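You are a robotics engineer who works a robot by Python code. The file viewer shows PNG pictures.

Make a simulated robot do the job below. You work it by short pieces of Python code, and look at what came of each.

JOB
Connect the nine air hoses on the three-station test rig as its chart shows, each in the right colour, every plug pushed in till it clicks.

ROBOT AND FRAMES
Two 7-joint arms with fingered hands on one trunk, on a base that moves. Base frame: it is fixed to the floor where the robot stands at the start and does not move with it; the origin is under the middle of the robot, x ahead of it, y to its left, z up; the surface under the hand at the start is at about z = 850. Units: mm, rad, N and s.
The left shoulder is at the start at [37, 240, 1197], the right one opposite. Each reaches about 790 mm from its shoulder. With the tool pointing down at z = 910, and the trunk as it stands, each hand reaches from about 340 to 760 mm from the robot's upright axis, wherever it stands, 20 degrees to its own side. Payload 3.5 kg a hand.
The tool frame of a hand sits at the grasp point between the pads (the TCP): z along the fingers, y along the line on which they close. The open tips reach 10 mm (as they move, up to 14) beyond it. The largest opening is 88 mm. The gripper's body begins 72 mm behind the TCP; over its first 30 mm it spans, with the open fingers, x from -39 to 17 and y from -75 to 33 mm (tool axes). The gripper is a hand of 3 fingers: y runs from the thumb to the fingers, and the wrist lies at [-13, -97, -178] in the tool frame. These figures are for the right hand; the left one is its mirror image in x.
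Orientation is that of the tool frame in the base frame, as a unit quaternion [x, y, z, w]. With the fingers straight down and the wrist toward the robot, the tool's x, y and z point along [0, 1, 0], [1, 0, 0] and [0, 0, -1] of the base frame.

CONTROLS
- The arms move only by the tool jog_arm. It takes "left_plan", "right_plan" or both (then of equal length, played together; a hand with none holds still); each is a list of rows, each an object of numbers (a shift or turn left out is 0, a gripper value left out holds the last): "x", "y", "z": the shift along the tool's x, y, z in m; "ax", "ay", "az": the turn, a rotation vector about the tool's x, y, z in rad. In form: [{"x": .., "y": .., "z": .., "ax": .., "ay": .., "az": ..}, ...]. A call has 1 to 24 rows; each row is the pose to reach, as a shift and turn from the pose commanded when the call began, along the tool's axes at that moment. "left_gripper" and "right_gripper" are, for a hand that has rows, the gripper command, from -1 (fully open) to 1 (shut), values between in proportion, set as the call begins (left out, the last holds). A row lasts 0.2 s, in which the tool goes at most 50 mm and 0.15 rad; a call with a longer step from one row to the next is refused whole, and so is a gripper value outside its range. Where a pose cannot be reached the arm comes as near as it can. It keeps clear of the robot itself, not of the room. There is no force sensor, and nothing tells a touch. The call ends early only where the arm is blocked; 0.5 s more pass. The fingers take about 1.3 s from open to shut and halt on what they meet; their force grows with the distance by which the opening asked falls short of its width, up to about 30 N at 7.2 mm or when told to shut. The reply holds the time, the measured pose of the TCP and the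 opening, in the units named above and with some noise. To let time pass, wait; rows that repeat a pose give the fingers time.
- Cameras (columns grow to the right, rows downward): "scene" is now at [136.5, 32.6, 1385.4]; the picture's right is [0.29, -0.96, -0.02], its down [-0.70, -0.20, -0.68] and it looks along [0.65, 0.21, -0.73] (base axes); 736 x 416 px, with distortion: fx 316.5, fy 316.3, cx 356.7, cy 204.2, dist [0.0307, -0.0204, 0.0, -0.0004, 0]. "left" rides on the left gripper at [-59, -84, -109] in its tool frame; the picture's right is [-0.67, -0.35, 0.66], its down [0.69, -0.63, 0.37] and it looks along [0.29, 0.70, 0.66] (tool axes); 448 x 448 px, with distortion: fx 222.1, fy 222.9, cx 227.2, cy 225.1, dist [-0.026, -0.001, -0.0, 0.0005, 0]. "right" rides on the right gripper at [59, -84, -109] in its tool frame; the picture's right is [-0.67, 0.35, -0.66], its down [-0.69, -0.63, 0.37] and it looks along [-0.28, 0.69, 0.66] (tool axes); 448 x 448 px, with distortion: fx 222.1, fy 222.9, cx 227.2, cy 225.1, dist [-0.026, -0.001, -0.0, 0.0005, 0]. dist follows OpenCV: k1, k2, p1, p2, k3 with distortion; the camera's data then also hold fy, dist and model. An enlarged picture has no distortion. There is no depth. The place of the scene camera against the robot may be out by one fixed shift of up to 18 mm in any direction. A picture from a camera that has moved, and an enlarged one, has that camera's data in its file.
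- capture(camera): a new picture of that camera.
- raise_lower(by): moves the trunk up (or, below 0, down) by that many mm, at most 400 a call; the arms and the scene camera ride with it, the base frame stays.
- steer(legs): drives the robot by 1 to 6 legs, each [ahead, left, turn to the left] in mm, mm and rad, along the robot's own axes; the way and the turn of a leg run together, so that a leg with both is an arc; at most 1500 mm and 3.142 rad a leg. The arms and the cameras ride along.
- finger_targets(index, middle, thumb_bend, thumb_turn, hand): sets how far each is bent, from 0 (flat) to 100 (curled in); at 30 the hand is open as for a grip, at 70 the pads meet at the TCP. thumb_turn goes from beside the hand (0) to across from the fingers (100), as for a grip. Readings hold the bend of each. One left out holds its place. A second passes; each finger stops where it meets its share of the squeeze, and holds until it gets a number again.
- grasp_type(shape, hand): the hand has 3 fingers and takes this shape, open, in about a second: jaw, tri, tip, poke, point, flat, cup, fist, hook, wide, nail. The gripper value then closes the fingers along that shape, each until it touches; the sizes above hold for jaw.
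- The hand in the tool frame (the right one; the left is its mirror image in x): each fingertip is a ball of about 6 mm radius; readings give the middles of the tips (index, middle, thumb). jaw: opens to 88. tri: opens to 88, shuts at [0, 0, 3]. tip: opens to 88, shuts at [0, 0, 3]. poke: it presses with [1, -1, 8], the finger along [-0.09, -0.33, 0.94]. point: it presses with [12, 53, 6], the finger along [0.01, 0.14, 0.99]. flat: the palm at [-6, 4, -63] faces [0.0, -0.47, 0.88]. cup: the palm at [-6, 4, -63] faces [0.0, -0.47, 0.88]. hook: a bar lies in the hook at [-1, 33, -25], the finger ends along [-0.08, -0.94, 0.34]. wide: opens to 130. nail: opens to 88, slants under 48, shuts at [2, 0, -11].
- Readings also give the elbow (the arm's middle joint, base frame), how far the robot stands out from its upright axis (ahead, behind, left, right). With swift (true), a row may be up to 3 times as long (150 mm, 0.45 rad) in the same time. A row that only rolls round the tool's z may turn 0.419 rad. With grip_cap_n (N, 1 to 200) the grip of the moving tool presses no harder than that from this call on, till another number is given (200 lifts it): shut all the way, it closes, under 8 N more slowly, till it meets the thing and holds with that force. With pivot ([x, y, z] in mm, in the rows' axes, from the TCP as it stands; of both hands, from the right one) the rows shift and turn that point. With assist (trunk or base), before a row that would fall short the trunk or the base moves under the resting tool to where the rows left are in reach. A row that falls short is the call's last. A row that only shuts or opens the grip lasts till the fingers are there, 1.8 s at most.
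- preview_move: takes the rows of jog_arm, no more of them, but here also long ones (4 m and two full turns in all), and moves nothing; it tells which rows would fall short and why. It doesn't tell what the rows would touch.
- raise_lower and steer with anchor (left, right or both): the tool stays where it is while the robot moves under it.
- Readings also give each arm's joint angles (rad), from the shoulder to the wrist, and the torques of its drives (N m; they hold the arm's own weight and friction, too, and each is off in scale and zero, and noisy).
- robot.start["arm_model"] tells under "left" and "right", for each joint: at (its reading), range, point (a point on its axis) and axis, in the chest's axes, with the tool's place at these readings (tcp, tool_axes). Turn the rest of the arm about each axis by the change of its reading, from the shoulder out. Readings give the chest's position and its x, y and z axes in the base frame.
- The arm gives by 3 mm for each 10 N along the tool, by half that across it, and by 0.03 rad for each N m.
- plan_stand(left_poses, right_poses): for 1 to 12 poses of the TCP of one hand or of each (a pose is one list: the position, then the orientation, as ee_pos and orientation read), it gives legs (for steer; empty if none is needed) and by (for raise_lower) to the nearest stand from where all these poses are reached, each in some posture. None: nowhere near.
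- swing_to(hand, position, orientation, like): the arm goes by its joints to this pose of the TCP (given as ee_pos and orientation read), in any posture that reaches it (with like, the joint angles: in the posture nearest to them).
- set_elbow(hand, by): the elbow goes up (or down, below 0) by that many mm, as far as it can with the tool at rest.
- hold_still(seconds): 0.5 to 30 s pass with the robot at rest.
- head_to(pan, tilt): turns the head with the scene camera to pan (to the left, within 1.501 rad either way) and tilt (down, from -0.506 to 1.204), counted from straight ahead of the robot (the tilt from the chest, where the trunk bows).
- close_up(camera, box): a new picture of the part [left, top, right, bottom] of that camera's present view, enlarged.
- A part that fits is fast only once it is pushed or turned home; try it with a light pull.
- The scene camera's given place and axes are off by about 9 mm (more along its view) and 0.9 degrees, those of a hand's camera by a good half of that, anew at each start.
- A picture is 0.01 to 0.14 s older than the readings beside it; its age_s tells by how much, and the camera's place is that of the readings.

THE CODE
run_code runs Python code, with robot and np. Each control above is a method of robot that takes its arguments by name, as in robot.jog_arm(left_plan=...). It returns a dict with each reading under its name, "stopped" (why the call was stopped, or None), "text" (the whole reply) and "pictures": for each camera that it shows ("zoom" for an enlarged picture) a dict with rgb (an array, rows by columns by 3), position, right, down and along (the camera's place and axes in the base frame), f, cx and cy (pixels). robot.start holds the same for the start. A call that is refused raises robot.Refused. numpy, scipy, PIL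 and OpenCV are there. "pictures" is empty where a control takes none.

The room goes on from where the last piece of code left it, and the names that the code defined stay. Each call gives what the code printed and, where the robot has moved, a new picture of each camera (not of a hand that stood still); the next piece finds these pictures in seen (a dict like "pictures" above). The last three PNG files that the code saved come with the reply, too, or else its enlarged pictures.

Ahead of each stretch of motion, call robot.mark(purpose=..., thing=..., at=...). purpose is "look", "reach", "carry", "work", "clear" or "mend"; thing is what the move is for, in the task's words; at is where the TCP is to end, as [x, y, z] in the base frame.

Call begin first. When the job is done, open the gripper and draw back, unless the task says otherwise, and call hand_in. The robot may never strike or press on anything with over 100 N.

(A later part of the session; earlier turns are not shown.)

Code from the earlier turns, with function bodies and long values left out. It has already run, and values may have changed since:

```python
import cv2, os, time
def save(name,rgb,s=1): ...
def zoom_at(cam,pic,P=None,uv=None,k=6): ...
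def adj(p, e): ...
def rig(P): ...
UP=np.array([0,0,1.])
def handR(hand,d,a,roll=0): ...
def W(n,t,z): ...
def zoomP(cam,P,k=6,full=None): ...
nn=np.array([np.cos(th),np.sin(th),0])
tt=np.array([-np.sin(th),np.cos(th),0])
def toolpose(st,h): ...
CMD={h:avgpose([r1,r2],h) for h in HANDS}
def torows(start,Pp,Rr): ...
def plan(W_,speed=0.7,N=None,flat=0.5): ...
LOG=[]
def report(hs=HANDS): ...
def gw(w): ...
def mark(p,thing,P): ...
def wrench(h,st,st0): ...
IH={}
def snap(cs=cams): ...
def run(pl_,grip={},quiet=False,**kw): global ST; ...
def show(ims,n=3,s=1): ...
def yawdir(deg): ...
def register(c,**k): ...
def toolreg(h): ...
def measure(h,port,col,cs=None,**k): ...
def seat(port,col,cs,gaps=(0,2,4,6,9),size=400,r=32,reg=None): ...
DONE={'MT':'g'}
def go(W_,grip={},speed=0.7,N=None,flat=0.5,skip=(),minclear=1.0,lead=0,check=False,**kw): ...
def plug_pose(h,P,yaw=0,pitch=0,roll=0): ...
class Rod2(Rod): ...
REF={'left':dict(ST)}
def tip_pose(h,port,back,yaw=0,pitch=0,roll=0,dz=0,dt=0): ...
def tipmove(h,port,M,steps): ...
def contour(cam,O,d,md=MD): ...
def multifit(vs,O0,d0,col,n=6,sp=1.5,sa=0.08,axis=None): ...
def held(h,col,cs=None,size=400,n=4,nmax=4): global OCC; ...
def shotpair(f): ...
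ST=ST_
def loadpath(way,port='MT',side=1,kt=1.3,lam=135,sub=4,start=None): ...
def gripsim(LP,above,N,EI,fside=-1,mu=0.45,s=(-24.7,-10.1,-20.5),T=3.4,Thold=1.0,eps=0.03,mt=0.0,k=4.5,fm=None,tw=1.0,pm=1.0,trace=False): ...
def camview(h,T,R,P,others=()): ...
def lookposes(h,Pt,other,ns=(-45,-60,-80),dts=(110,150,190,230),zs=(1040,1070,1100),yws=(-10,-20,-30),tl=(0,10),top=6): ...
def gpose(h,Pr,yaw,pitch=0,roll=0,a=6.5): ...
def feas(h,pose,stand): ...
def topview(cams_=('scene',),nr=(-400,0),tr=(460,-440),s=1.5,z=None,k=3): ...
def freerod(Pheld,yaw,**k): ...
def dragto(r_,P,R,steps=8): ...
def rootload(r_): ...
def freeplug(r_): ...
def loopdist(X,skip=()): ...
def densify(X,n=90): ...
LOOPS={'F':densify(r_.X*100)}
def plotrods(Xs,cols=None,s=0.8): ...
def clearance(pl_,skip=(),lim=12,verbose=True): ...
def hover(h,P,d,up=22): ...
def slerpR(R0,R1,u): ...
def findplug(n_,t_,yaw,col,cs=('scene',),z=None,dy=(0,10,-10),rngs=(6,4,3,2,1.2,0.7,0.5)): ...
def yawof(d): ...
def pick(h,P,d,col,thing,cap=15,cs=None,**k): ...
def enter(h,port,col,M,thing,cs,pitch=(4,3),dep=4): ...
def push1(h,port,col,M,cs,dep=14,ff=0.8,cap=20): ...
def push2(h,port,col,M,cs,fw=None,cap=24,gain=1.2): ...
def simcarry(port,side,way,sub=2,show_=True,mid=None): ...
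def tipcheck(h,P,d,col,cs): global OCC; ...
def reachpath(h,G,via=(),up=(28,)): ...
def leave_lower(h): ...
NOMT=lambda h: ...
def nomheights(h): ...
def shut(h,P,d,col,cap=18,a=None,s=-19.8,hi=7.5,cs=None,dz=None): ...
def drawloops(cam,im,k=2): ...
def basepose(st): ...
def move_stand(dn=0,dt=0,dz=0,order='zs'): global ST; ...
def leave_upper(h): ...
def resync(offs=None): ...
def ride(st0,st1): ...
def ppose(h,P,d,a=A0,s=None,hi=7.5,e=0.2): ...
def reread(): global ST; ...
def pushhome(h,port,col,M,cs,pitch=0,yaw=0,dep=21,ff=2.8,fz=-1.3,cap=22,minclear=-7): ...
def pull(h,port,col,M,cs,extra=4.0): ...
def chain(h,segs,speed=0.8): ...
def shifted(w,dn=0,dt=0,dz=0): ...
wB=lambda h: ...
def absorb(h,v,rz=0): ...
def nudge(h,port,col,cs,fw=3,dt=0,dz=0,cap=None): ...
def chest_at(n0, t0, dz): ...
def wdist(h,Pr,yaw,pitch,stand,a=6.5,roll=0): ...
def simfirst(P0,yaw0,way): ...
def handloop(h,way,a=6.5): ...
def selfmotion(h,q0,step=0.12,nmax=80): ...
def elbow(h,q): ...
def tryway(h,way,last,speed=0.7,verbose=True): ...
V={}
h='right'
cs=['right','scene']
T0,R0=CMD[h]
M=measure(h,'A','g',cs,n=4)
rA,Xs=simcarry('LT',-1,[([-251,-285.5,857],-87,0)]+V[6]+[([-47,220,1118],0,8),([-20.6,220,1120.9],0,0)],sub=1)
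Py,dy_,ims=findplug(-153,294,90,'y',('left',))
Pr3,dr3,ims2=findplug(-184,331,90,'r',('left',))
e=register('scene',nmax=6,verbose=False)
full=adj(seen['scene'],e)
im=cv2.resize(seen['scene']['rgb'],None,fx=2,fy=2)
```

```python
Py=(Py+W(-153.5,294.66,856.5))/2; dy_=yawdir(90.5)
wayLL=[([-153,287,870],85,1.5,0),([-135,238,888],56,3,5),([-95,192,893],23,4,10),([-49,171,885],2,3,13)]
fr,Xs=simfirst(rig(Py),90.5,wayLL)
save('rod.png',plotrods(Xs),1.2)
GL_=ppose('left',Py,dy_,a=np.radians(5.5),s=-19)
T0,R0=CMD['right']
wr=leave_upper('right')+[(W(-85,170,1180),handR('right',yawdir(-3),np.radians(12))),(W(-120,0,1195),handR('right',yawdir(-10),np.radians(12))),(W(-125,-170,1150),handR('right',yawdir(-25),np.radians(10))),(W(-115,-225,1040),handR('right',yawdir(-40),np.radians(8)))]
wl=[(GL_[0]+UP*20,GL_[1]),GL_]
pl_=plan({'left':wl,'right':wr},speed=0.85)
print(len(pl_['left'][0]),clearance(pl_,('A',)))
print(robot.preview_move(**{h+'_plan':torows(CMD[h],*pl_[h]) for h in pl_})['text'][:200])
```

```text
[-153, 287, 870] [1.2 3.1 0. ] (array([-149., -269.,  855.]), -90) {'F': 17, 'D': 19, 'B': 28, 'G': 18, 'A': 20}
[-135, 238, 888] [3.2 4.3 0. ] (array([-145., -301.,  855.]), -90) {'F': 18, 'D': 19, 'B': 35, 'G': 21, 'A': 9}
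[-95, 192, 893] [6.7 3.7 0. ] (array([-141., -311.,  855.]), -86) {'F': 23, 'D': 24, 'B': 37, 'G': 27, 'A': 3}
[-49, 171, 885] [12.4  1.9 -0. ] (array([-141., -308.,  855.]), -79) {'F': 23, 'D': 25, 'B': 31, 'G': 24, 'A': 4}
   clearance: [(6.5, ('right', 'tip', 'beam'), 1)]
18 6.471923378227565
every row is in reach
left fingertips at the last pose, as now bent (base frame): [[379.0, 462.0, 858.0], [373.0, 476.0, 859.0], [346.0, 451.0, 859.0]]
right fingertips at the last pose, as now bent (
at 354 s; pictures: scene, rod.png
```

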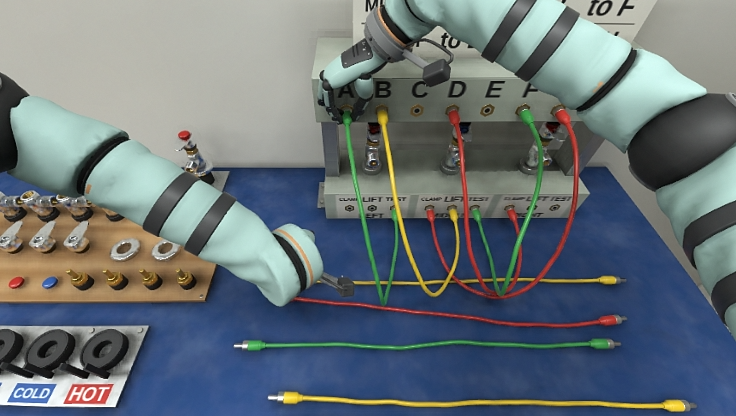

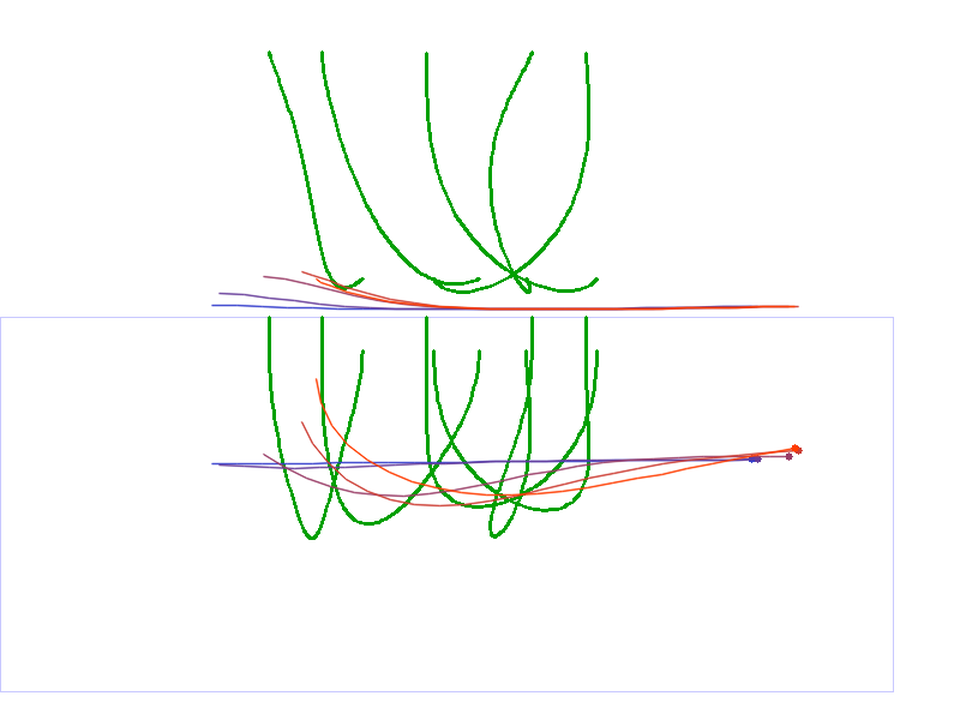

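```python
W1=[([-155,287,870],85,1.5,0),([-165,250,886],62,3,4),([-150,212,890],36,4,8),([-115,186,890],16,4,11),([-80,174,888],6,3,13),([-49,170,885],2,3,13),([-21,170,885],0,0,13)]
W2=[([-155,287,870],85,1.5,0),([-190,260,886],66,3,4),([-185,225,890],42,4,8),([-135,195,890],20,4,11),([-85,176,888],8,3,13),([-49,170,885],2,3,13),([-21,170,885],0,0,13)]
W3=[([-153,287,870],85,1.5,0),([-140,240,900],56,8,5),([-110,200,915],26,10,10),([-75,178,900],10,8,12),([-49,170,885],2,3,13),([-21,170,885],0,0,13)]
for w in (W1,W2,W3):
    fr,Xs=simfirst(rig(Py),90.5,w); print(handloop('left',[(p,y,pt) for p,y,pt,_ in w]))
```

```text
[-155, 287, 870] [1.3 3.1 0. ] (array([-149., -269.,  855.]), -90) {'F': 17, 'D': 19, 'B': 28, 'G': 18, 'A': 20}
[-165, 250, 886] [4.2 4.1 0. ] (array([-146., -293.,  855.]), -92) {'F': 18, 'D': 19, 'B': 37, 'G': 21, 'A': 18}
[-150, 212, 890] [6.5 3.7 0. ] (array([-141., -305.,  855.]), -88) {'F': 23, 'D': 24, 'B': 50, 'G': 29, 'A': 14}
[-115, 186, 890] [9.1 3.  0. ] (array([-137., -309.,  855.]), -81) {'F': 28, 'D': 31, 'B': 46, 'G': 34, 'A': 4}
[-80, 174, 888] [11.4  2.4 -0. ] (array([-137., -306.,  855.]), -75) {'F': 29, 'D': 34, 'B': 38, 'G': 34, 'A': 2}
[-49, 170, 885] [11.7  2.  -0. ] (array([-139., -301.,  855.]), -73) {'F': 26, 'D': 31, 'B': 33, 'G': 28, 'A': 3}
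[-21, 170, 885] [11.7  2.7 -0. ] (array([-144., -293.,  855.]), -74) {'F': 24, 'D': 27, 'B': 28, 'G': 22, 'A': 4}
[21, 21, 12, 7, 7, 11]
[-155, 287, 870] [1.3 3.1 0. ] (array([-149., -269.,  855.]), -90) {'F': 17, 'D': 19, 'B': 28, 'G': 18, 'A': 20}
[-190, 260, 886] [ 5.7  4.1 -0. ] (array([-148., -282.,  855.]), -93) {'F': 18, 'D': 19, 'B': 37, 'G': 20, 'A': 28}
[-185, 225, 890] [7.3 3.7 0. ] (array([-141., -294.,  855.]), -90) {'F': 23, 'D': 22, 'B': 60, 'G': 29, 'A': 31}
[-135, 195, 890] [8.2 3.1 0. ] (array([-135., -300.,  855.]), -80) {'F': 31, 'D': 34, 'B': 56, 'G': 38, 'A': 11}
[-85, 176, 888] [9.9 2.6 0. ] (array([-134., -299.,  855.]), -72) {'F': 33, 'D': 40, 'B': 42, 'G': 39, 'A': 1}
[-49, 170, 885] [11.2  2.  -0. ] (array([-137., -295.,  855.]), -69) {'F': 29, 'D': 35, 'B': 34, 'G': 32, 'A': 3}
[-21, 170, 885] [11.2  2.8 -0. ] (array([-143., -289.,  855.]), -72) {'F': 25, 'D': 29, 'B': 29, 'G': 24, 'A': 5}
[21, 26, 19, 7, 7, 11]
[-153, 287, 870] [1.2 3.1 0. ] (array([-149., -269.,  855.]), -90) {'F': 17, 'D': 19, 'B': 28, 'G': 18, 'A': 20}
[-140, 240, 900] [3.5 4.1 0. ] (array([-146., -297.,  855.]), -91) {'F': 18, 'D': 19, 'B': 34, 'G': 21, 'A': 7}
[-110, 200, 915] [7.  4.2 0. ] (array([-142., -305.,  855.]), -88) {'F': 21, 'D': 22, 'B': 35, 'G': 25, 'A': 10}
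[-75, 178, 900] [8.7 2.9 0. ] (array([-140., -307.,  855.]), -82) {'F': 24, 'D': 25, 'B': 35, 'G': 27, 'A': 5}
[-49, 170, 885] [11.3  2.1 -0. ] (array([-140., -305.,  855.]), -78) {'F': 24, 'D': 27, 'B': 32, 'G': 26, 'A': 3}
[-21, 170, 885] [12.1  2.7 -0. ] (array([-143., -297.,  855.]), -76) {'F': 22, 'D': 24, 'B': 27, 'G': 21, 'A': 4}
[20, 5, 1, 1, 11]
at 354 s; pictures: none, as the robot has not moved
```

```python
mark('reach','yellow hose, plug for LEFT LIFT',GL_[0])
go({'left':wl,'right':wr},grip={'right':gw(24)},speed=0.85,lead=2,skip=('A',),minclear=0)
Py2,dy2,L,side,ims=tipcheck('left',Py,dy_,'y',['left']); print(nomheights('left'))
s_=seat('A','g',['scene'])
show(ims+s_[3]+[cv2.resize(seen['left']['rgb'],(400,400))],3)
```

```text
clearance: [(4.3, ('right', 'tip', 'beam'), 1), (10.3, ('right', 'pip', 'beam'), 1)]
left at [-152.6  296.6  863. ] off [0.3 0.7 2.2] [ 0.3 -0.6  0.1] w 22.3 q [ 1.58  0.65 -1.97  2.08  1.05 -1.56  2.57] elbow [-218.  515. 1215.]
right at [-115.2 -224.8 1037.9] off [-0.2  0.2 -2.1] [0.6 0.1 0.7] w 23.7 q [ 0.63  1.77 -0.7   1.76  2.4  -0.95 -0.64] elbow [-471. -328. 1269.]
plug at [-153.98  294.16  857.08] yaw 90.4 pitch 0.4 inl [47] / 51
   in tool [-2.3 -2.1  5.1] [1.  0.  0.1] | s [-23.8  -8.1 -18.1] side [ 18.6  18.4 -15.4] above [1.9 2.2 4.2] e=3.1 heights [10.  10.4 12.1]
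[ 9.8  11.89 11.49]
SEAT A gap 0.80 side [-0.06 -0.12] yaw,pitch [ 0.8 -0.1] inl [50]
at 359 s; pictures: scene, right, left, v153.png
```

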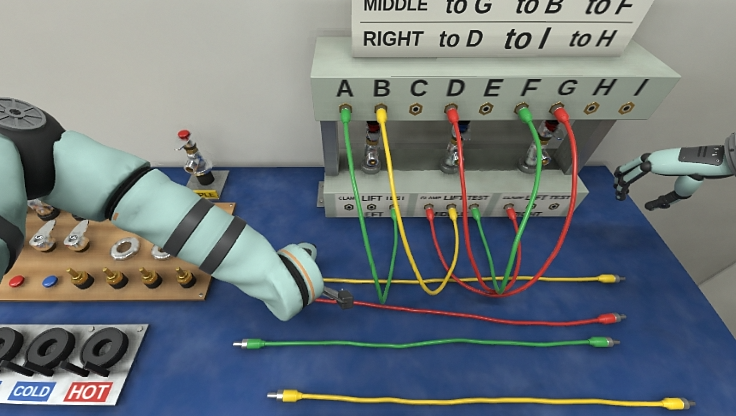

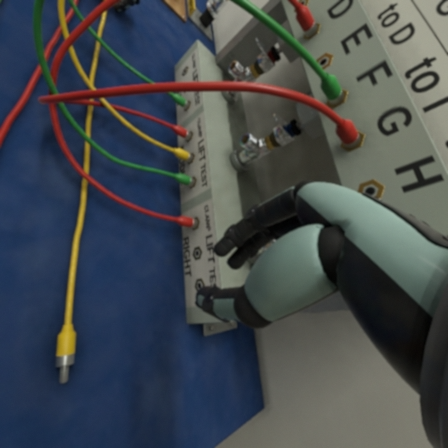

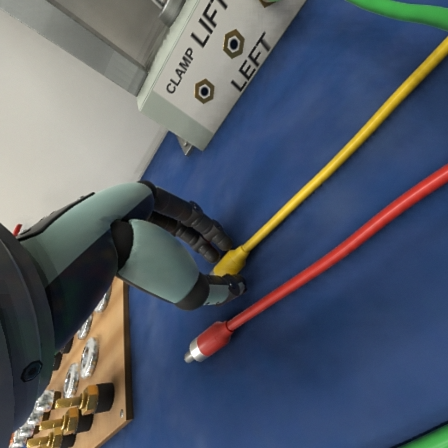

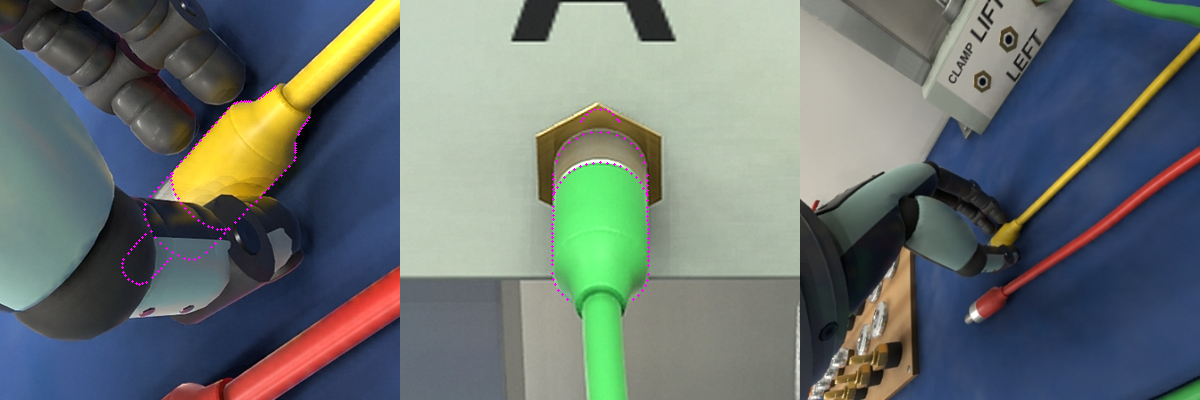

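```python
r=shut('left',Py2,dy2,'y',cap=21,s=-19,cs=['left'])
show(r[-1],2)
```

```text
correct along -0.3 side 0.0 dz -2.1
left at [-151.8  295.9  863.3] off [1.2 0.2 4.6] [ 0.3 -0.9  0.2] w 5.2 q [ 1.58  0.65 -1.97  2.07  1.04 -1.56  2.57] elbow [-217.  517. 1218.]
   fit 36.6 of 40; next other pose []
left holds at [-153.17  294.55  855.94] yaw 92.8 pitch 1.9 inl {'left': 40} w 5.2
   in tool [-1.8 -2.5  5.7] [ 1.   -0.04  0.06] | s [-24.7 -10.4 -19.2] side [ 11.9  12.8 -11.2] above [0.7 2.3 3.5] e=2.4 heights [ 7.6  9.7 10.2]
   tips [[-5.2, 9.5, 4.8], [9.2, 9.9, 4.1], [-0.4, -13.8, 2.3]] [10.1 12.2 11.7]
at 360 s; pictures: scene, left, v154.png
```

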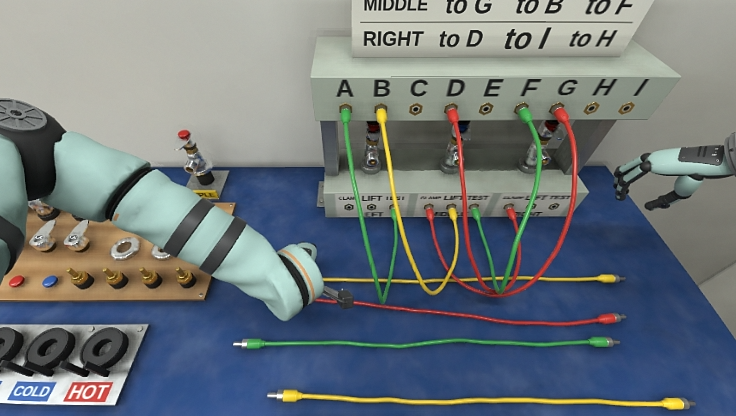

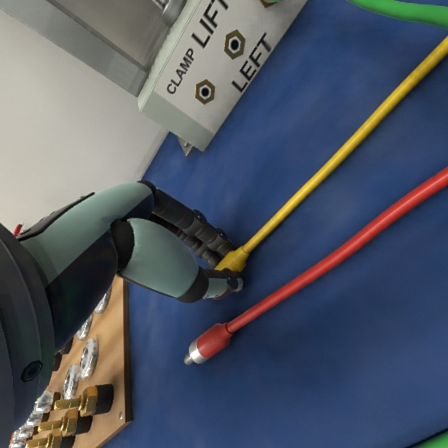

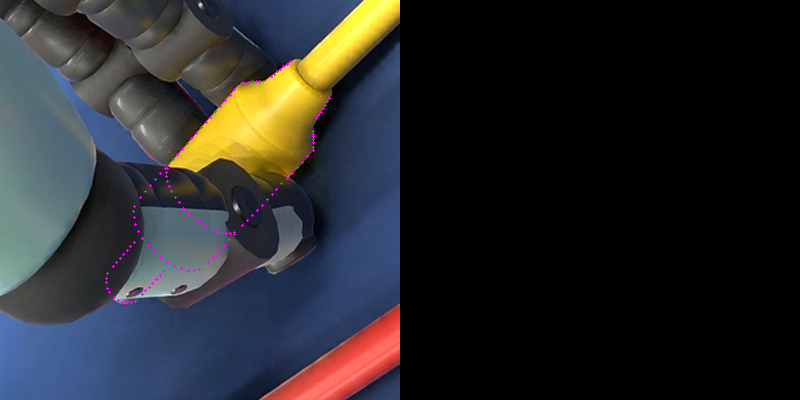

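```python
print(wrench('left',ST,LOG[-2]))
for l in LOG[-2:]: print(l['left_fingertips'],l['left_width'],[ (k,l[k]) for k in l if k.startswith('left') and 'bend' in k])
print([k for k in ST if k.startswith('left')])
snap(); O,d,ims=held('left','y',['left'],n=8)
print(rig(toolreg('left')[0]),rig(toolpose(ST,'left')[0]))
show([zoom_at('left',seen['left'],P=O,k=4)['rgb']] if False else ims,1)
```

```text
(array([3.71, 0.05, 3.98]), array([-0.25,  0.11, -0.16]))
[[-5.2, 16.5, 2.9], [10.5, 16.4, 4.1], [0.9, -17.4, 1.1]] 22.3 [('left_bend', [60.0, 59.0, 59.0, 100.0])]
[[-5.2, 9.5, 4.8], [9.2, 9.9, 4.1], [-0.4, -13.8, 2.3]] 5.2 [('left_bend', [63.0, 66.0, 65.0, 100.0])]
['left_ee_pos', 'left_orientation', 'left_width', 'left_shape', 'left_bend', 'left_fingertips', 'left_joint angles', 'left_joint torques', 'left_elbow', "left joints allow a turn about the tool's z of"]
   fit 35.5 of 39; next other pose [(32.5, array([-6. , -1.7,  6.8]))]
left holds at [-153.16  294.62  855.92] yaw 93.1 pitch 2.3 inl {'left': 39} w 5.2
   in tool [-1.7 -2.5  5.7] [ 1.   -0.04  0.06] | s [-24.8 -10.5 -19.2] side [ 11.8  12.8 -11.3] above [0.7 2.2 3.5] e=2.4 heights [ 7.6  9.7 10.2]
[-150.78  295.78  861.84] [-151.77  295.88  863.3 ]
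at 360 s; pictures: v155.png
```

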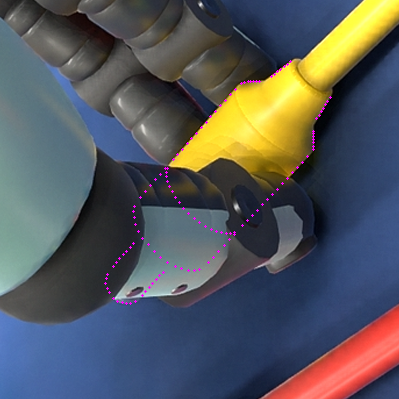

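```python
h='left'; T0,R0=CMD[h]
IH[h]=(np.array([-1.9,-1.6,4.6]),np.array([0.995,0,0.1]))
mark('carry','yellow hose plug to LEFT LIFT port',tip_pose(h,'LL',12,0,3,13)[0])
Tl,Rl=plug_pose(h,W(-155,288,868),86,1.5,0)
Pp=np.array([T0-UP*2.0,T0-UP*2.0,T0+(Tl-T0)*0.3,T0+(Tl-T0)*0.7,Tl]); Rr=np.array([R0,R0,slerpR(R0,Rl,0.2),slerpR(R0,Rl,0.6),Rl])
run({h:(Pp,Rr)})
O,d,ims=held(h,'y',['left'],n=8); print(np.array(ST['left_fingertips']))
show(ims+[cv2.resize(seen['left']['rgb'],(400,400))],2)
```

```text
left at [-152.5  289.5  873.3] off [0.8 0.3 0.5] [ 0.  -0.3  0.1] w 2.6 q [ 1.61  0.65 -1.97  2.09  1.06 -1.54  2.48] elbow [-216.  517. 1224.]
   fit 37.9 of 40; next other pose [(36.6, array([ 0.9, -0.1, -1. ]))]
left holds at [-155.88  287.83  868.57] yaw 86.4 pitch 0.7 inl {'left': 40} w 2.6
   in tool [-2.3 -3.6  4.3] [ 0.99 -0.    0.11] | s [-25.6  -7.7 -19. ] side [11.7 12.9 -9. ] above [-0.6  2.2  1.7] e=1.1 heights [18.9 21.9 21.1]
[[ -7.1   8.1   4.3]
 [ 11.    9.3   3.6]
 [ -0.3 -12.6   2.8]]
at 362 s; pictures: scene, left, v156.png
```

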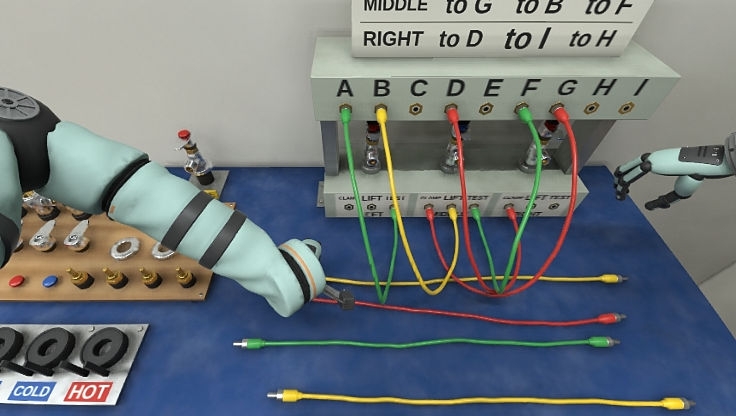

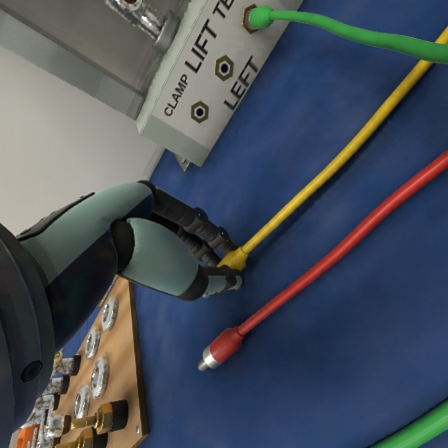

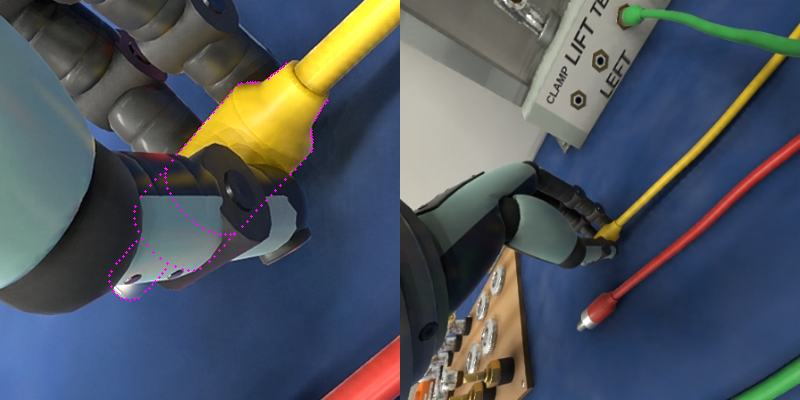

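```python
prev=None
for l in LOG[-60:]:
    for hh in ('left','right'):
        if l[hh+'_width']<12:
            key=(hh,round(l[hh+'_width']))
            if key!=prev: print(hh,l[hh+'_width'],l[hh+'_bend'],l[hh+'_fingertips'])
            prev=key
ims=[zoomP('left',O-d*15,k=3)['rgb'],zoomP('right',O-d*15,k=6)['rgb'],zoomP('scene',O-d*15,k=6)['rgb']]
show([cv2.resize(i,(int(i.shape[1]*448/i.shape[0]),448))[:,:448]*1.4 for i in ims],3)
```

```text
right 11.5 [64.0, 65.0, 64.0, 100.0] [[5.3, 11.1, 4.2], [-9.1, 11.8, 2.5], [-0.1, -15.5, 2.7]]
right 10.2 [64.0, 65.0, 64.0, 100.0] [[5.8, 9.6, 4.9], [-10.2, 11.2, 2.1], [-0.2, -12.3, 1.8]]
right 7.8 [65.0, 67.0, 66.0, 100.0] [[5.3, 9.8, 3.7], [-9.1, 10.3, 2.0], [-0.4, -9.8, 2.1]]
right 7.3 [64.0, 67.0, 66.0, 100.0] [[6.2, 10.9, 3.6], [-10.2, 10.2, 2.3], [4.3, -9.4, 1.8]]
left 8.9 [66.0, 67.0, 64.0, 100.0] [[-4.5, 9.1, 3.6], [8.6, 9.0, 3.1], [-0.2, -14.3, 2.7]]
left 8.0 [68.0, 68.0, 64.0, 100.0] [[-4.9, 9.0, 2.8], [10.2, 7.5, 2.7], [0.4, -12.8, 2.0]]
right 6.7 [65.0, 66.0, 66.0, 100.0] [[5.1, 9.4, 3.4], [-8.9, 11.4, 4.3], [0.1, -13.2, 2.4]]
right 4.3 [69.0, 66.0, 66.0, 100.0] [[6.4, 5.4, 2.9], [-8.2, 10.2, 3.5], [-2.0, -9.8, 2.3]]
right 9.1 [61.0, 64.0, 65.0, 100.0] [[4.4, 13.5, 4.6], [-8.9, 10.1, 3.5], [-0.3, -13.9, 3.5]]
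right 6.0 [68.0, 68.0, 64.0, 100.0] [[5.3, 7.3, 4.3], [-8.9, 8.9, 2.9], [-1.2, -13.3, 1.8]]
left 8.1 [66.0, 66.0, 65.0, 100.0] [[-3.9, 9.1, 3.9], [8.6, 11.2, 3.2], [-1.5, -12.6, 1.2]]
left 7.1 [68.0, 65.0, 65.0, 100.0] [[-10.4, 8.1, 3.1], [8.6, 11.2, 3.2], [-1.5, -12.6, 1.2]]
left 7.7 [66.0, 66.0, 65.0, 100.0] [[-3.4, 9.9, 3.4], [9.2, 11.3, 3.5], [3.3, -11.7, 2.0]]
left 11.9 [68.0, 67.0, 64.0, 100.0] [[-6.0, 8.8, 3.1], [9.8, 10.4, 3.0], [-1.4, -10.6, 2.1]]
left 9.6 [67.0, 67.0, 65.0, 100.0] [[-1.2, 9.3, 2.8], [9.8, 10.4, 3.0], [-1.4, -10.6, 2.1]]
left 8.9 [67.0, 65.0, 65.0, 100.0] [[-7.3, 9.6, 3.0], [8.5, 10.9, 2.6], [0.9, -10.0, 0.6]]
right 10.3 [64.0, 66.0, 63.0, 100.0] [[4.7, 9.8, 3.9], [-10.8, 10.8, 2.6], [0.1, -14.9, 2.4]]
right 7.1 [68.0, 67.0, 64.0, 100.0] [[6.1, 8.1, 4.1], [-9.1, 9.2, 2.9], [-0.1, -12.5, 2.2]]
left 5.2 [63.0, 66.0, 65.0, 100.0] [[-5.2, 9.5, 4.8], [9.2, 9.9, 4.1], [-0.4, -13.8, 2.3]]
left 2.6 [67.0, 67.0, 67.0, 100.0] [[-7.1, 8.1, 4.3], [11.0, 9.3, 3.6], [-0.3, -12.6, 2.8]]
at 362 s; pictures: v157.png
```

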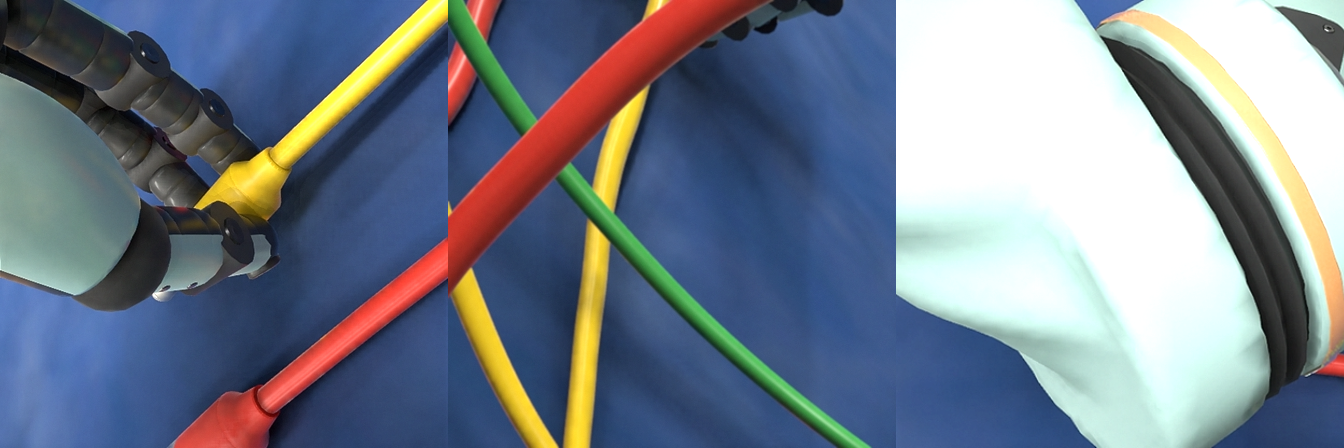

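```python
IH[h]=(np.array([-1.8,-2.4,5.2]),np.array([0.992,0.02,0.125]))
way=[([-168,252,884],62,3,4),([-153,215,888],36,4,8),([-117,188,888],15,4,11),([-80,175,887],4,3.5,13)]
last=tip_pose(h,'LL',13,0,3,13)
ws,ok=tryway(h,way,last); assert ok
mark('carry','yellow hose plug to LEFT LIFT port',last[0])
go({h:ws},speed=0.6,flat=0.6,minclear=0)
cs=['left','scene']
M=measure(h,'LL','y',cs,n=8); show(M['ims'],2)
```

```text
19 rows; mine True [ 1.55  0.57 -1.88  1.34 -0.27  0.33  1.39] | every row is in reach
left at [-47.  171.1 889.9] off [0.6 2.2 1. ] [ 0.1 -0.3  0.4] w 3.2 q [ 1.56  0.57 -1.9   1.36 -0.22  0.3   1.37] elbow [-214.  494. 1208.]
   fit 94.3 of 125; next other pose [(64.3, array([ 0.7, -3. , -1.6]))]
left holds at [-49.37 170.   884.5 ] yaw 13.7 pitch 2.5 inl {'left': 40, 'scene': 64} w 3.2
   in tool [-2.4 -1.5  4.8] [ 0.97 -0.21  0.08] | s [-24.1 -12.1 -17.6] side [ 10.6  11.5 -10.5] above [1.1 2.1 2.3] e=1.9 heights [39.  40.7 35.1]
   LL tip [-14.92   8.4    1.14] collar [-29.19   4.92   0.51] | tcp off [-0.27  0.86  1.01]
at 366 s; pictures: scene, left, v158.png
```

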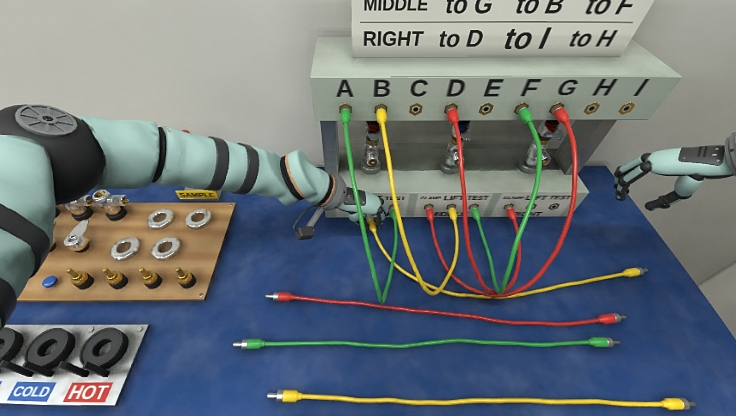

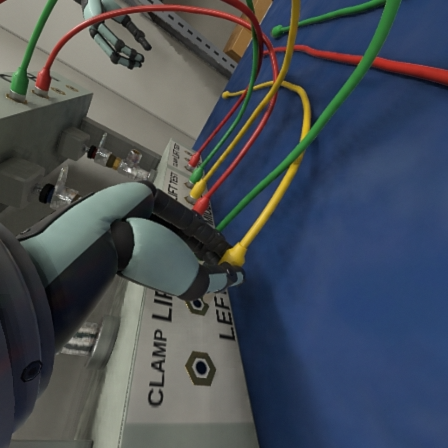

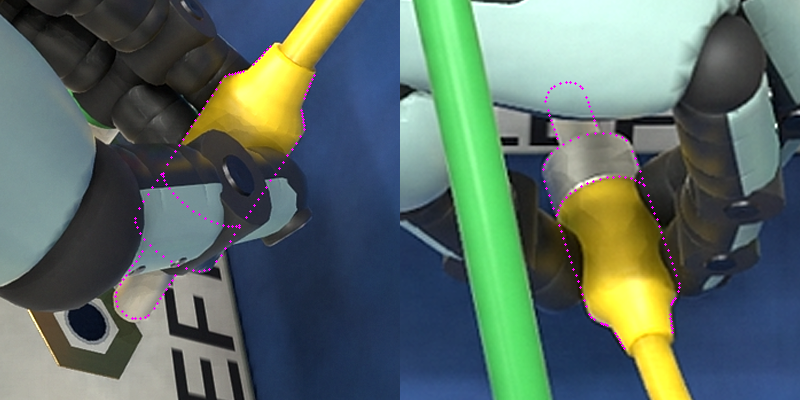

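```python
mark('work','yellow hose plug into LEFT LIFT port',tipmove(h,'LL',M,[(15,3,0)])[0][0]); REF[h]=dict(ST)
w=tipmove(h,'LL',M,[(-10,6,2.5),(-4,4,2.5)])
w[1]=(w[1][0]-UP*0.6,w[1][1])
go({h:w},N=4,skip=('LL',),minclear=0)
M=measure(h,'LL','y',cs,n=8); print(wrench(h,ST,REF[h])); show(M['ims'],2)
```

```text
loops: [(17.4, ('left', 'tip', 'A'), 3)]
left at [-36.5 167.6 888.5] off [1.2 1.5 1.4] [ 0.3 -0.2  0.1] w 3.1 q [ 1.54  0.5  -1.88  1.15 -0.32  0.61  1.19] elbow [-210.  471. 1195.]
   fit 90.1 of 123; next other pose [(67.3, array([-0.7,  5. ,  3.1]))]
left holds at [-38.11 167.39 882.8 ] yaw -0.5 pitch 3.6 inl {'left': 42, 'scene': 60} w 3.1
   in tool [-1.7 -1.4  4.8] [ 0.99 -0.13  0.08] | s [-23.9 -11.9 -17.9] side [10.7 10.6 -9.1] above [1.  2.  1.8] e=1.6 heights [37.  38.7 33.5]
   LL tip [-2.69 -2.91  0.14] collar [-17.36  -2.78  -0.79] | tcp off [0.31 0.82 0.89]
(array([-0.85, -0.3 ,  0.44]), array([ 0.16, -0.17,  0.17]))
at 367 s; pictures: scene, left, v159.png
```

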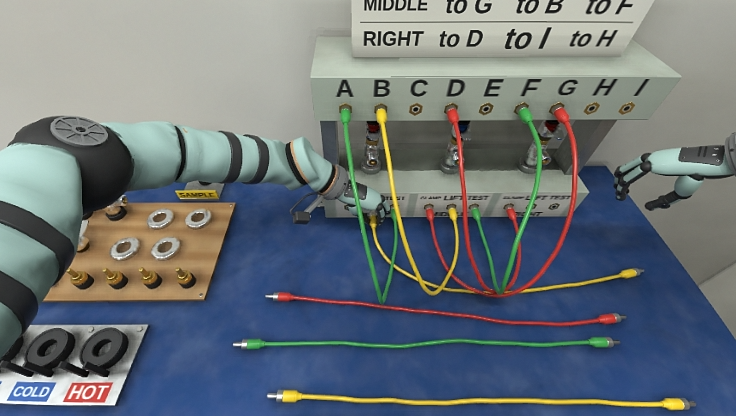

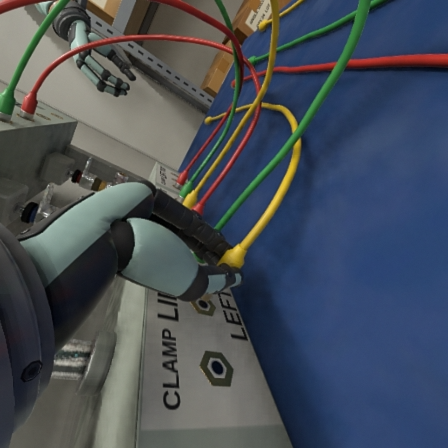

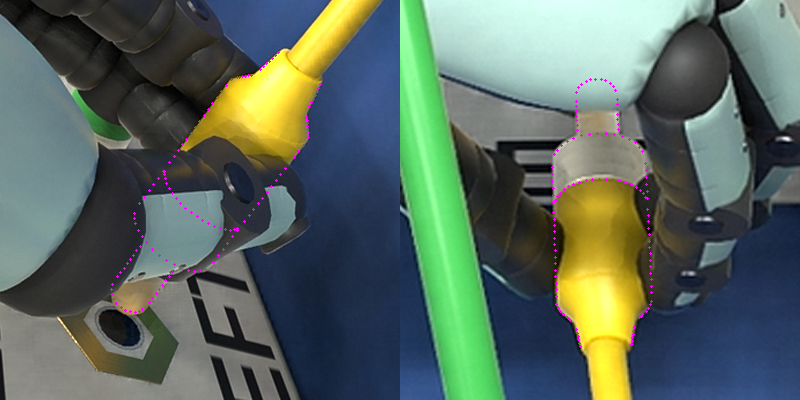

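```python
w=tipmove(h,'LL',M,[(-2.2,0,3),(4.5,0,2.5)])
w[0]=(w[0][0]-tt*0.3,w[0][1]); w[1]=(w[1][0]+tt*0.3-UP*0.4,w[1][1])
go({h:w},N=4,flat=0.5,skip=('LL',),minclear=0)
M=measure(h,'LL','y',cs,n=8); print(wrench(h,ST,REF[h])); show(M['ims'],2)
```

```text
loops: [(20.0, ('left', 'tip', 'A'), 1)]
left at [-30.6 170.3 888. ] off [-0.2  1.3  0.8] [ 0.3 -0.3  0.3] w 2.6 q [ 1.54  0.48 -1.88  1.1  -0.32  0.66  1.19] elbow [-214.  471. 1191.]
   fit 90.4 of 128; next other pose [(61.0, array([-1. ,  6.4,  4. ]))]
left holds at [-31.49 171.11 882.97] yaw -1.8 pitch 3.0 inl {'left': 43, 'scene': 55} w 2.6
   in tool [-1.8 -2.6  4.6] [ 0.99 -0.1   0.08] | s [-23.6 -11.7 -17.2] side [12.2 11.5 -9. ] above [0.9 1.8 1.8] e=1.5 heights [37.4 38.7 33.7]
   LL tip [ 3.95 -0.   -0.09] collar [-10.72   0.46  -0.85] | tcp off [-0.32  0.42  0.96]
(array([-6.96,  3.4 ,  1.16]), array([ 0.04, -0.64,  0.67]))
at 369 s; pictures: scene, left, v160.png
```

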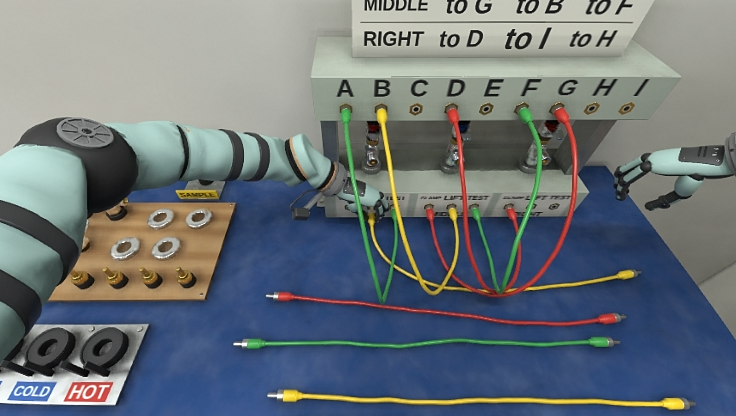

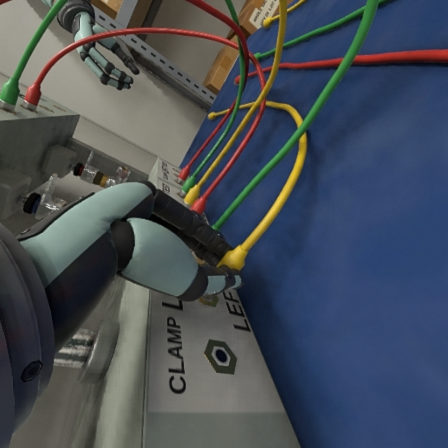

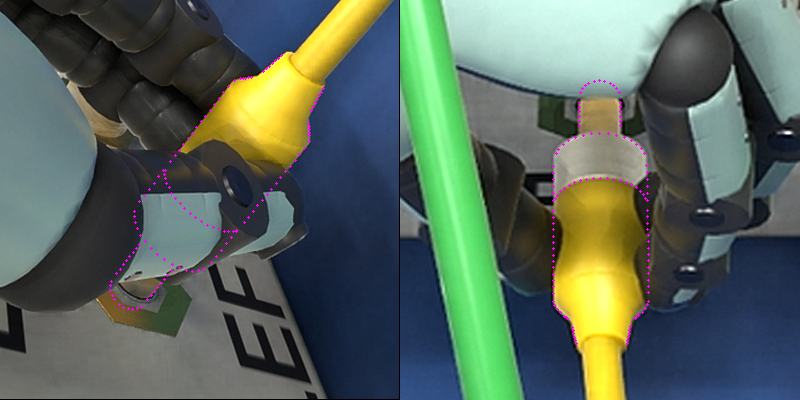

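```python
M=pushhome(h,'LL','y',M,cs,pitch=0.5,yaw=0.5,dep=22,ff=2.2,fz=-0.8,cap=23,minclear=-8); show(M['ims'],2)
```

```text
clearance: [(-1.1, ('left', 'tip', 'base'), 6), (-0.4, ('left', 'thumbbase', 'base'), 6), (2.2, ('left', 'pip', 'base'), 6), (3.2, ('left', 'thumbip', 'base'), 6)]
left at [-16.5 168.6 890.1] off [-4.4 -1.2  2.1] [ 0.1 -0.   0. ] w 2.6 q [ 1.53  0.44 -1.88  0.96 -0.32  0.76  1.19] elbow [-214.  458. 1186.]
   fit 85.1 of 118; next other pose [(65.6, array([-1.4,  7.5,  4.7]))]
left holds at [-20.67 170.43 884.58] yaw -0.4 pitch 1.4 inl {'left': 44, 'scene': 54} w 2.6
   in tool [-3.7 -1.8  4.9] [ 0.99 -0.08  0.07] | s [-24.3  -9.5 -17.2] side [ 10.7  10.7 -10.2] above [0.4 2.2 2.3] e=1.7 heights [38.3 40.4 35.4]
   LL tip [14.82  0.19  0.53] collar [0.12 0.29 0.18] | tcp off [-5.51 -0.3   2.14]
   force [-19.3   0.3   2.3] [ 0.05 -0.79  0.81]
at 370 s; pictures: scene, left, v161.png
```

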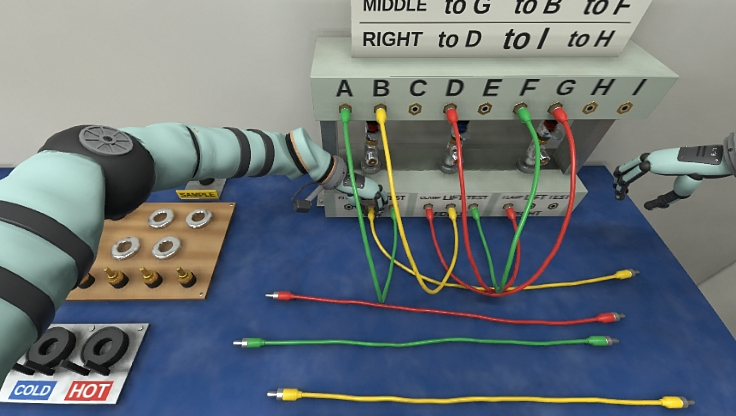

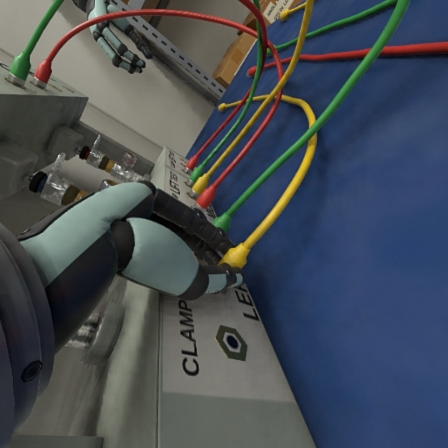

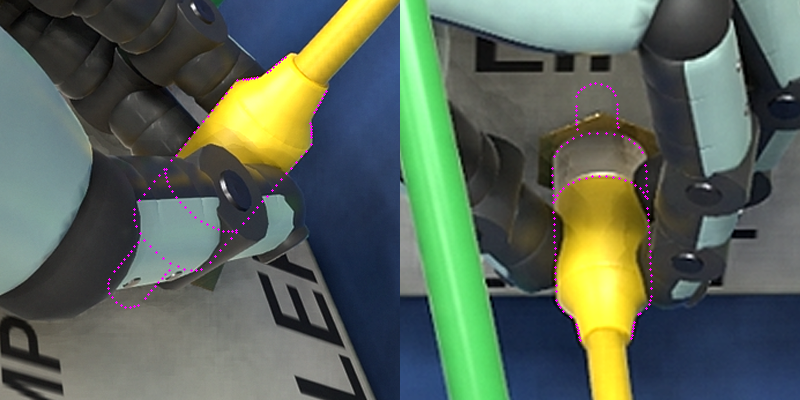

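```python
mark('work','yellow hose plug in LEFT LIFT port (light pull)',CMD[h][0]-nn*11)
M=pull(h,'LL','y',M,cs,extra=3.5)
show(M['ims'],2)
Pr_,dr_,ims=findplug(-143,-305,-75,'y',('scene','right'))
show(ims,2)
save('top.png',topview())
```

```text
clearance: [(4.1, ('left', 'tip', 'base'), 1), (4.3, ('left', 'thumbbase', 'base'), 1), (7.3, ('left', 'pip', 'base'), 1), (8.4, ('left', 'thumbip', 'base'), 1)]
left at [-18.8 170.9 890.3] off [3.7 1.7 1.5] [ 0.2 -0.6  0.3] w 2.6 q [ 1.54  0.47 -1.88  1.03 -0.31  0.7   1.22] elbow [-213.  465. 1189.]
   fit 83.0 of 109; next other pose [(65.2, array([-1.1,  6.7,  4.4]))]
left holds at [-20.62 171.01 884.56] yaw -1.7 pitch 1.3 inl {'left': 40, 'scene': 49} w 2.6
   in tool [-1.5 -2.   4.8] [ 0.99 -0.06  0.08] | s [-26.2 -11.3 -18.3] side [ 10.8  12.2 -10.6] above [0.  1.1 1.8] e=1.1 heights [37.9 39.5 34.8]
   LL tip [14.86 -0.04  0.44] collar [0.17 0.4  0.12] | tcp off [2.81 0.98 0.97]
   force [ 0.8 -2.7  0.8]
plug at [-147.66 -300.65  856.66] yaw -78.8 pitch 0.1 inl [99, 95] / 215
at 371 s; pictures: scene, v162.png, v163.png, top.png
```

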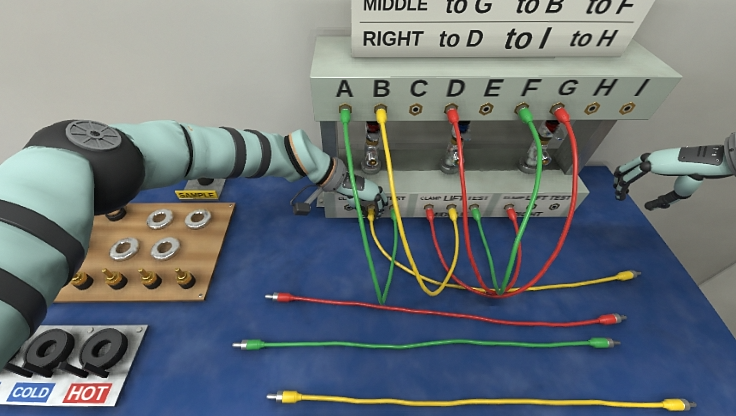

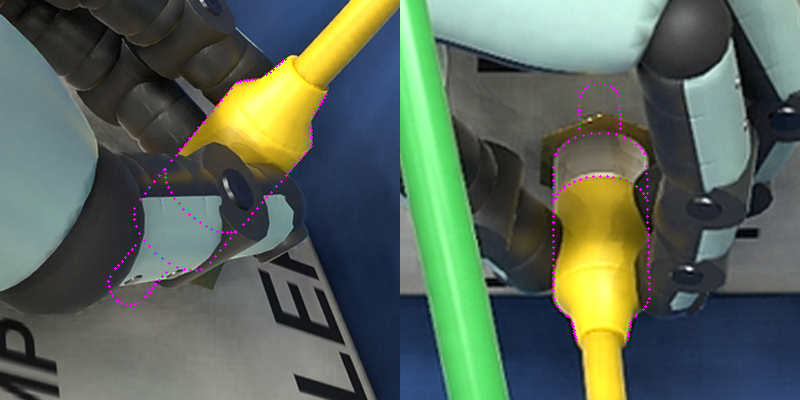

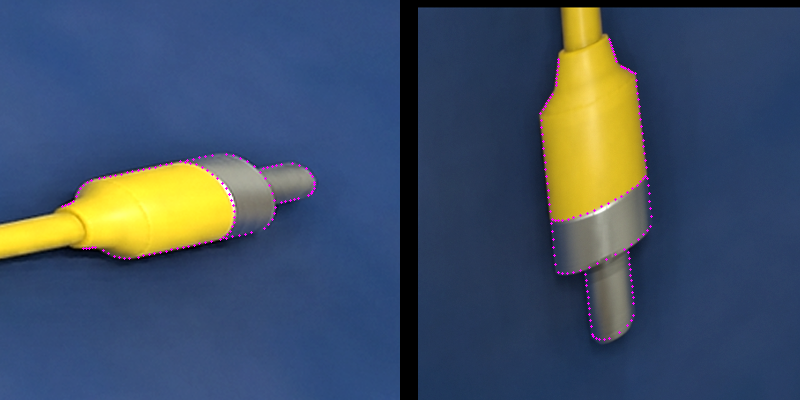

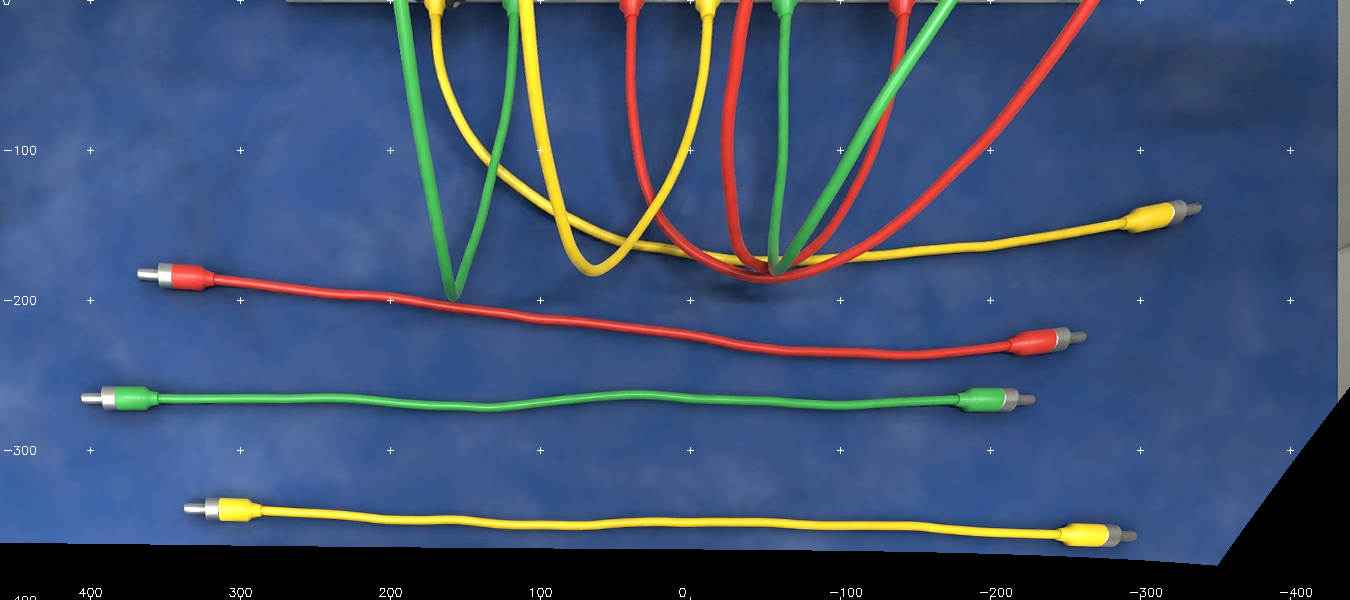

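```python
DONE['LL']='y'
```

```text
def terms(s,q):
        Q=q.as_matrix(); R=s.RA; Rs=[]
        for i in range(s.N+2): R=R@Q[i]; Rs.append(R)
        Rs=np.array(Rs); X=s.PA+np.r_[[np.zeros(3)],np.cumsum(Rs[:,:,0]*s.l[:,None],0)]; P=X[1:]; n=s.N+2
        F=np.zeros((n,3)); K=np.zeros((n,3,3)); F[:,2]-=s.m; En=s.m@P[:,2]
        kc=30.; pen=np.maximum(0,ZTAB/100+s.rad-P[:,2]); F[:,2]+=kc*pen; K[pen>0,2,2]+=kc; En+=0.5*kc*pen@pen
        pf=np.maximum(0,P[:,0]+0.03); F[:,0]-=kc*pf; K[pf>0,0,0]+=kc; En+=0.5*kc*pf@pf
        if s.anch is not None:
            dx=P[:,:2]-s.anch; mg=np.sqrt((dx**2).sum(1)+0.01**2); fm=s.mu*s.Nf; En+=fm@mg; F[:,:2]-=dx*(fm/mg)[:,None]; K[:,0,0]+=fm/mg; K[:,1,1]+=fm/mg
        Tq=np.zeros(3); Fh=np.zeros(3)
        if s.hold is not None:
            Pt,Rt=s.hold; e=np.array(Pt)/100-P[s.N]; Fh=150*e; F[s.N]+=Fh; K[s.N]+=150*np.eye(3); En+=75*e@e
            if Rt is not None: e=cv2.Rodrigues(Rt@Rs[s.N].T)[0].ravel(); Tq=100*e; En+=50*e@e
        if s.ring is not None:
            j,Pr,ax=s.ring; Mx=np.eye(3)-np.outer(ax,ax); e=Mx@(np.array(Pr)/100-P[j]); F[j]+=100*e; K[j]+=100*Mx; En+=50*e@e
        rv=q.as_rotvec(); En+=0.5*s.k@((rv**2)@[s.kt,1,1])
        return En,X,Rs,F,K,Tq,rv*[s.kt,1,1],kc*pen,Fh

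at 371 s; pictures: none, as the robot has not moved
```

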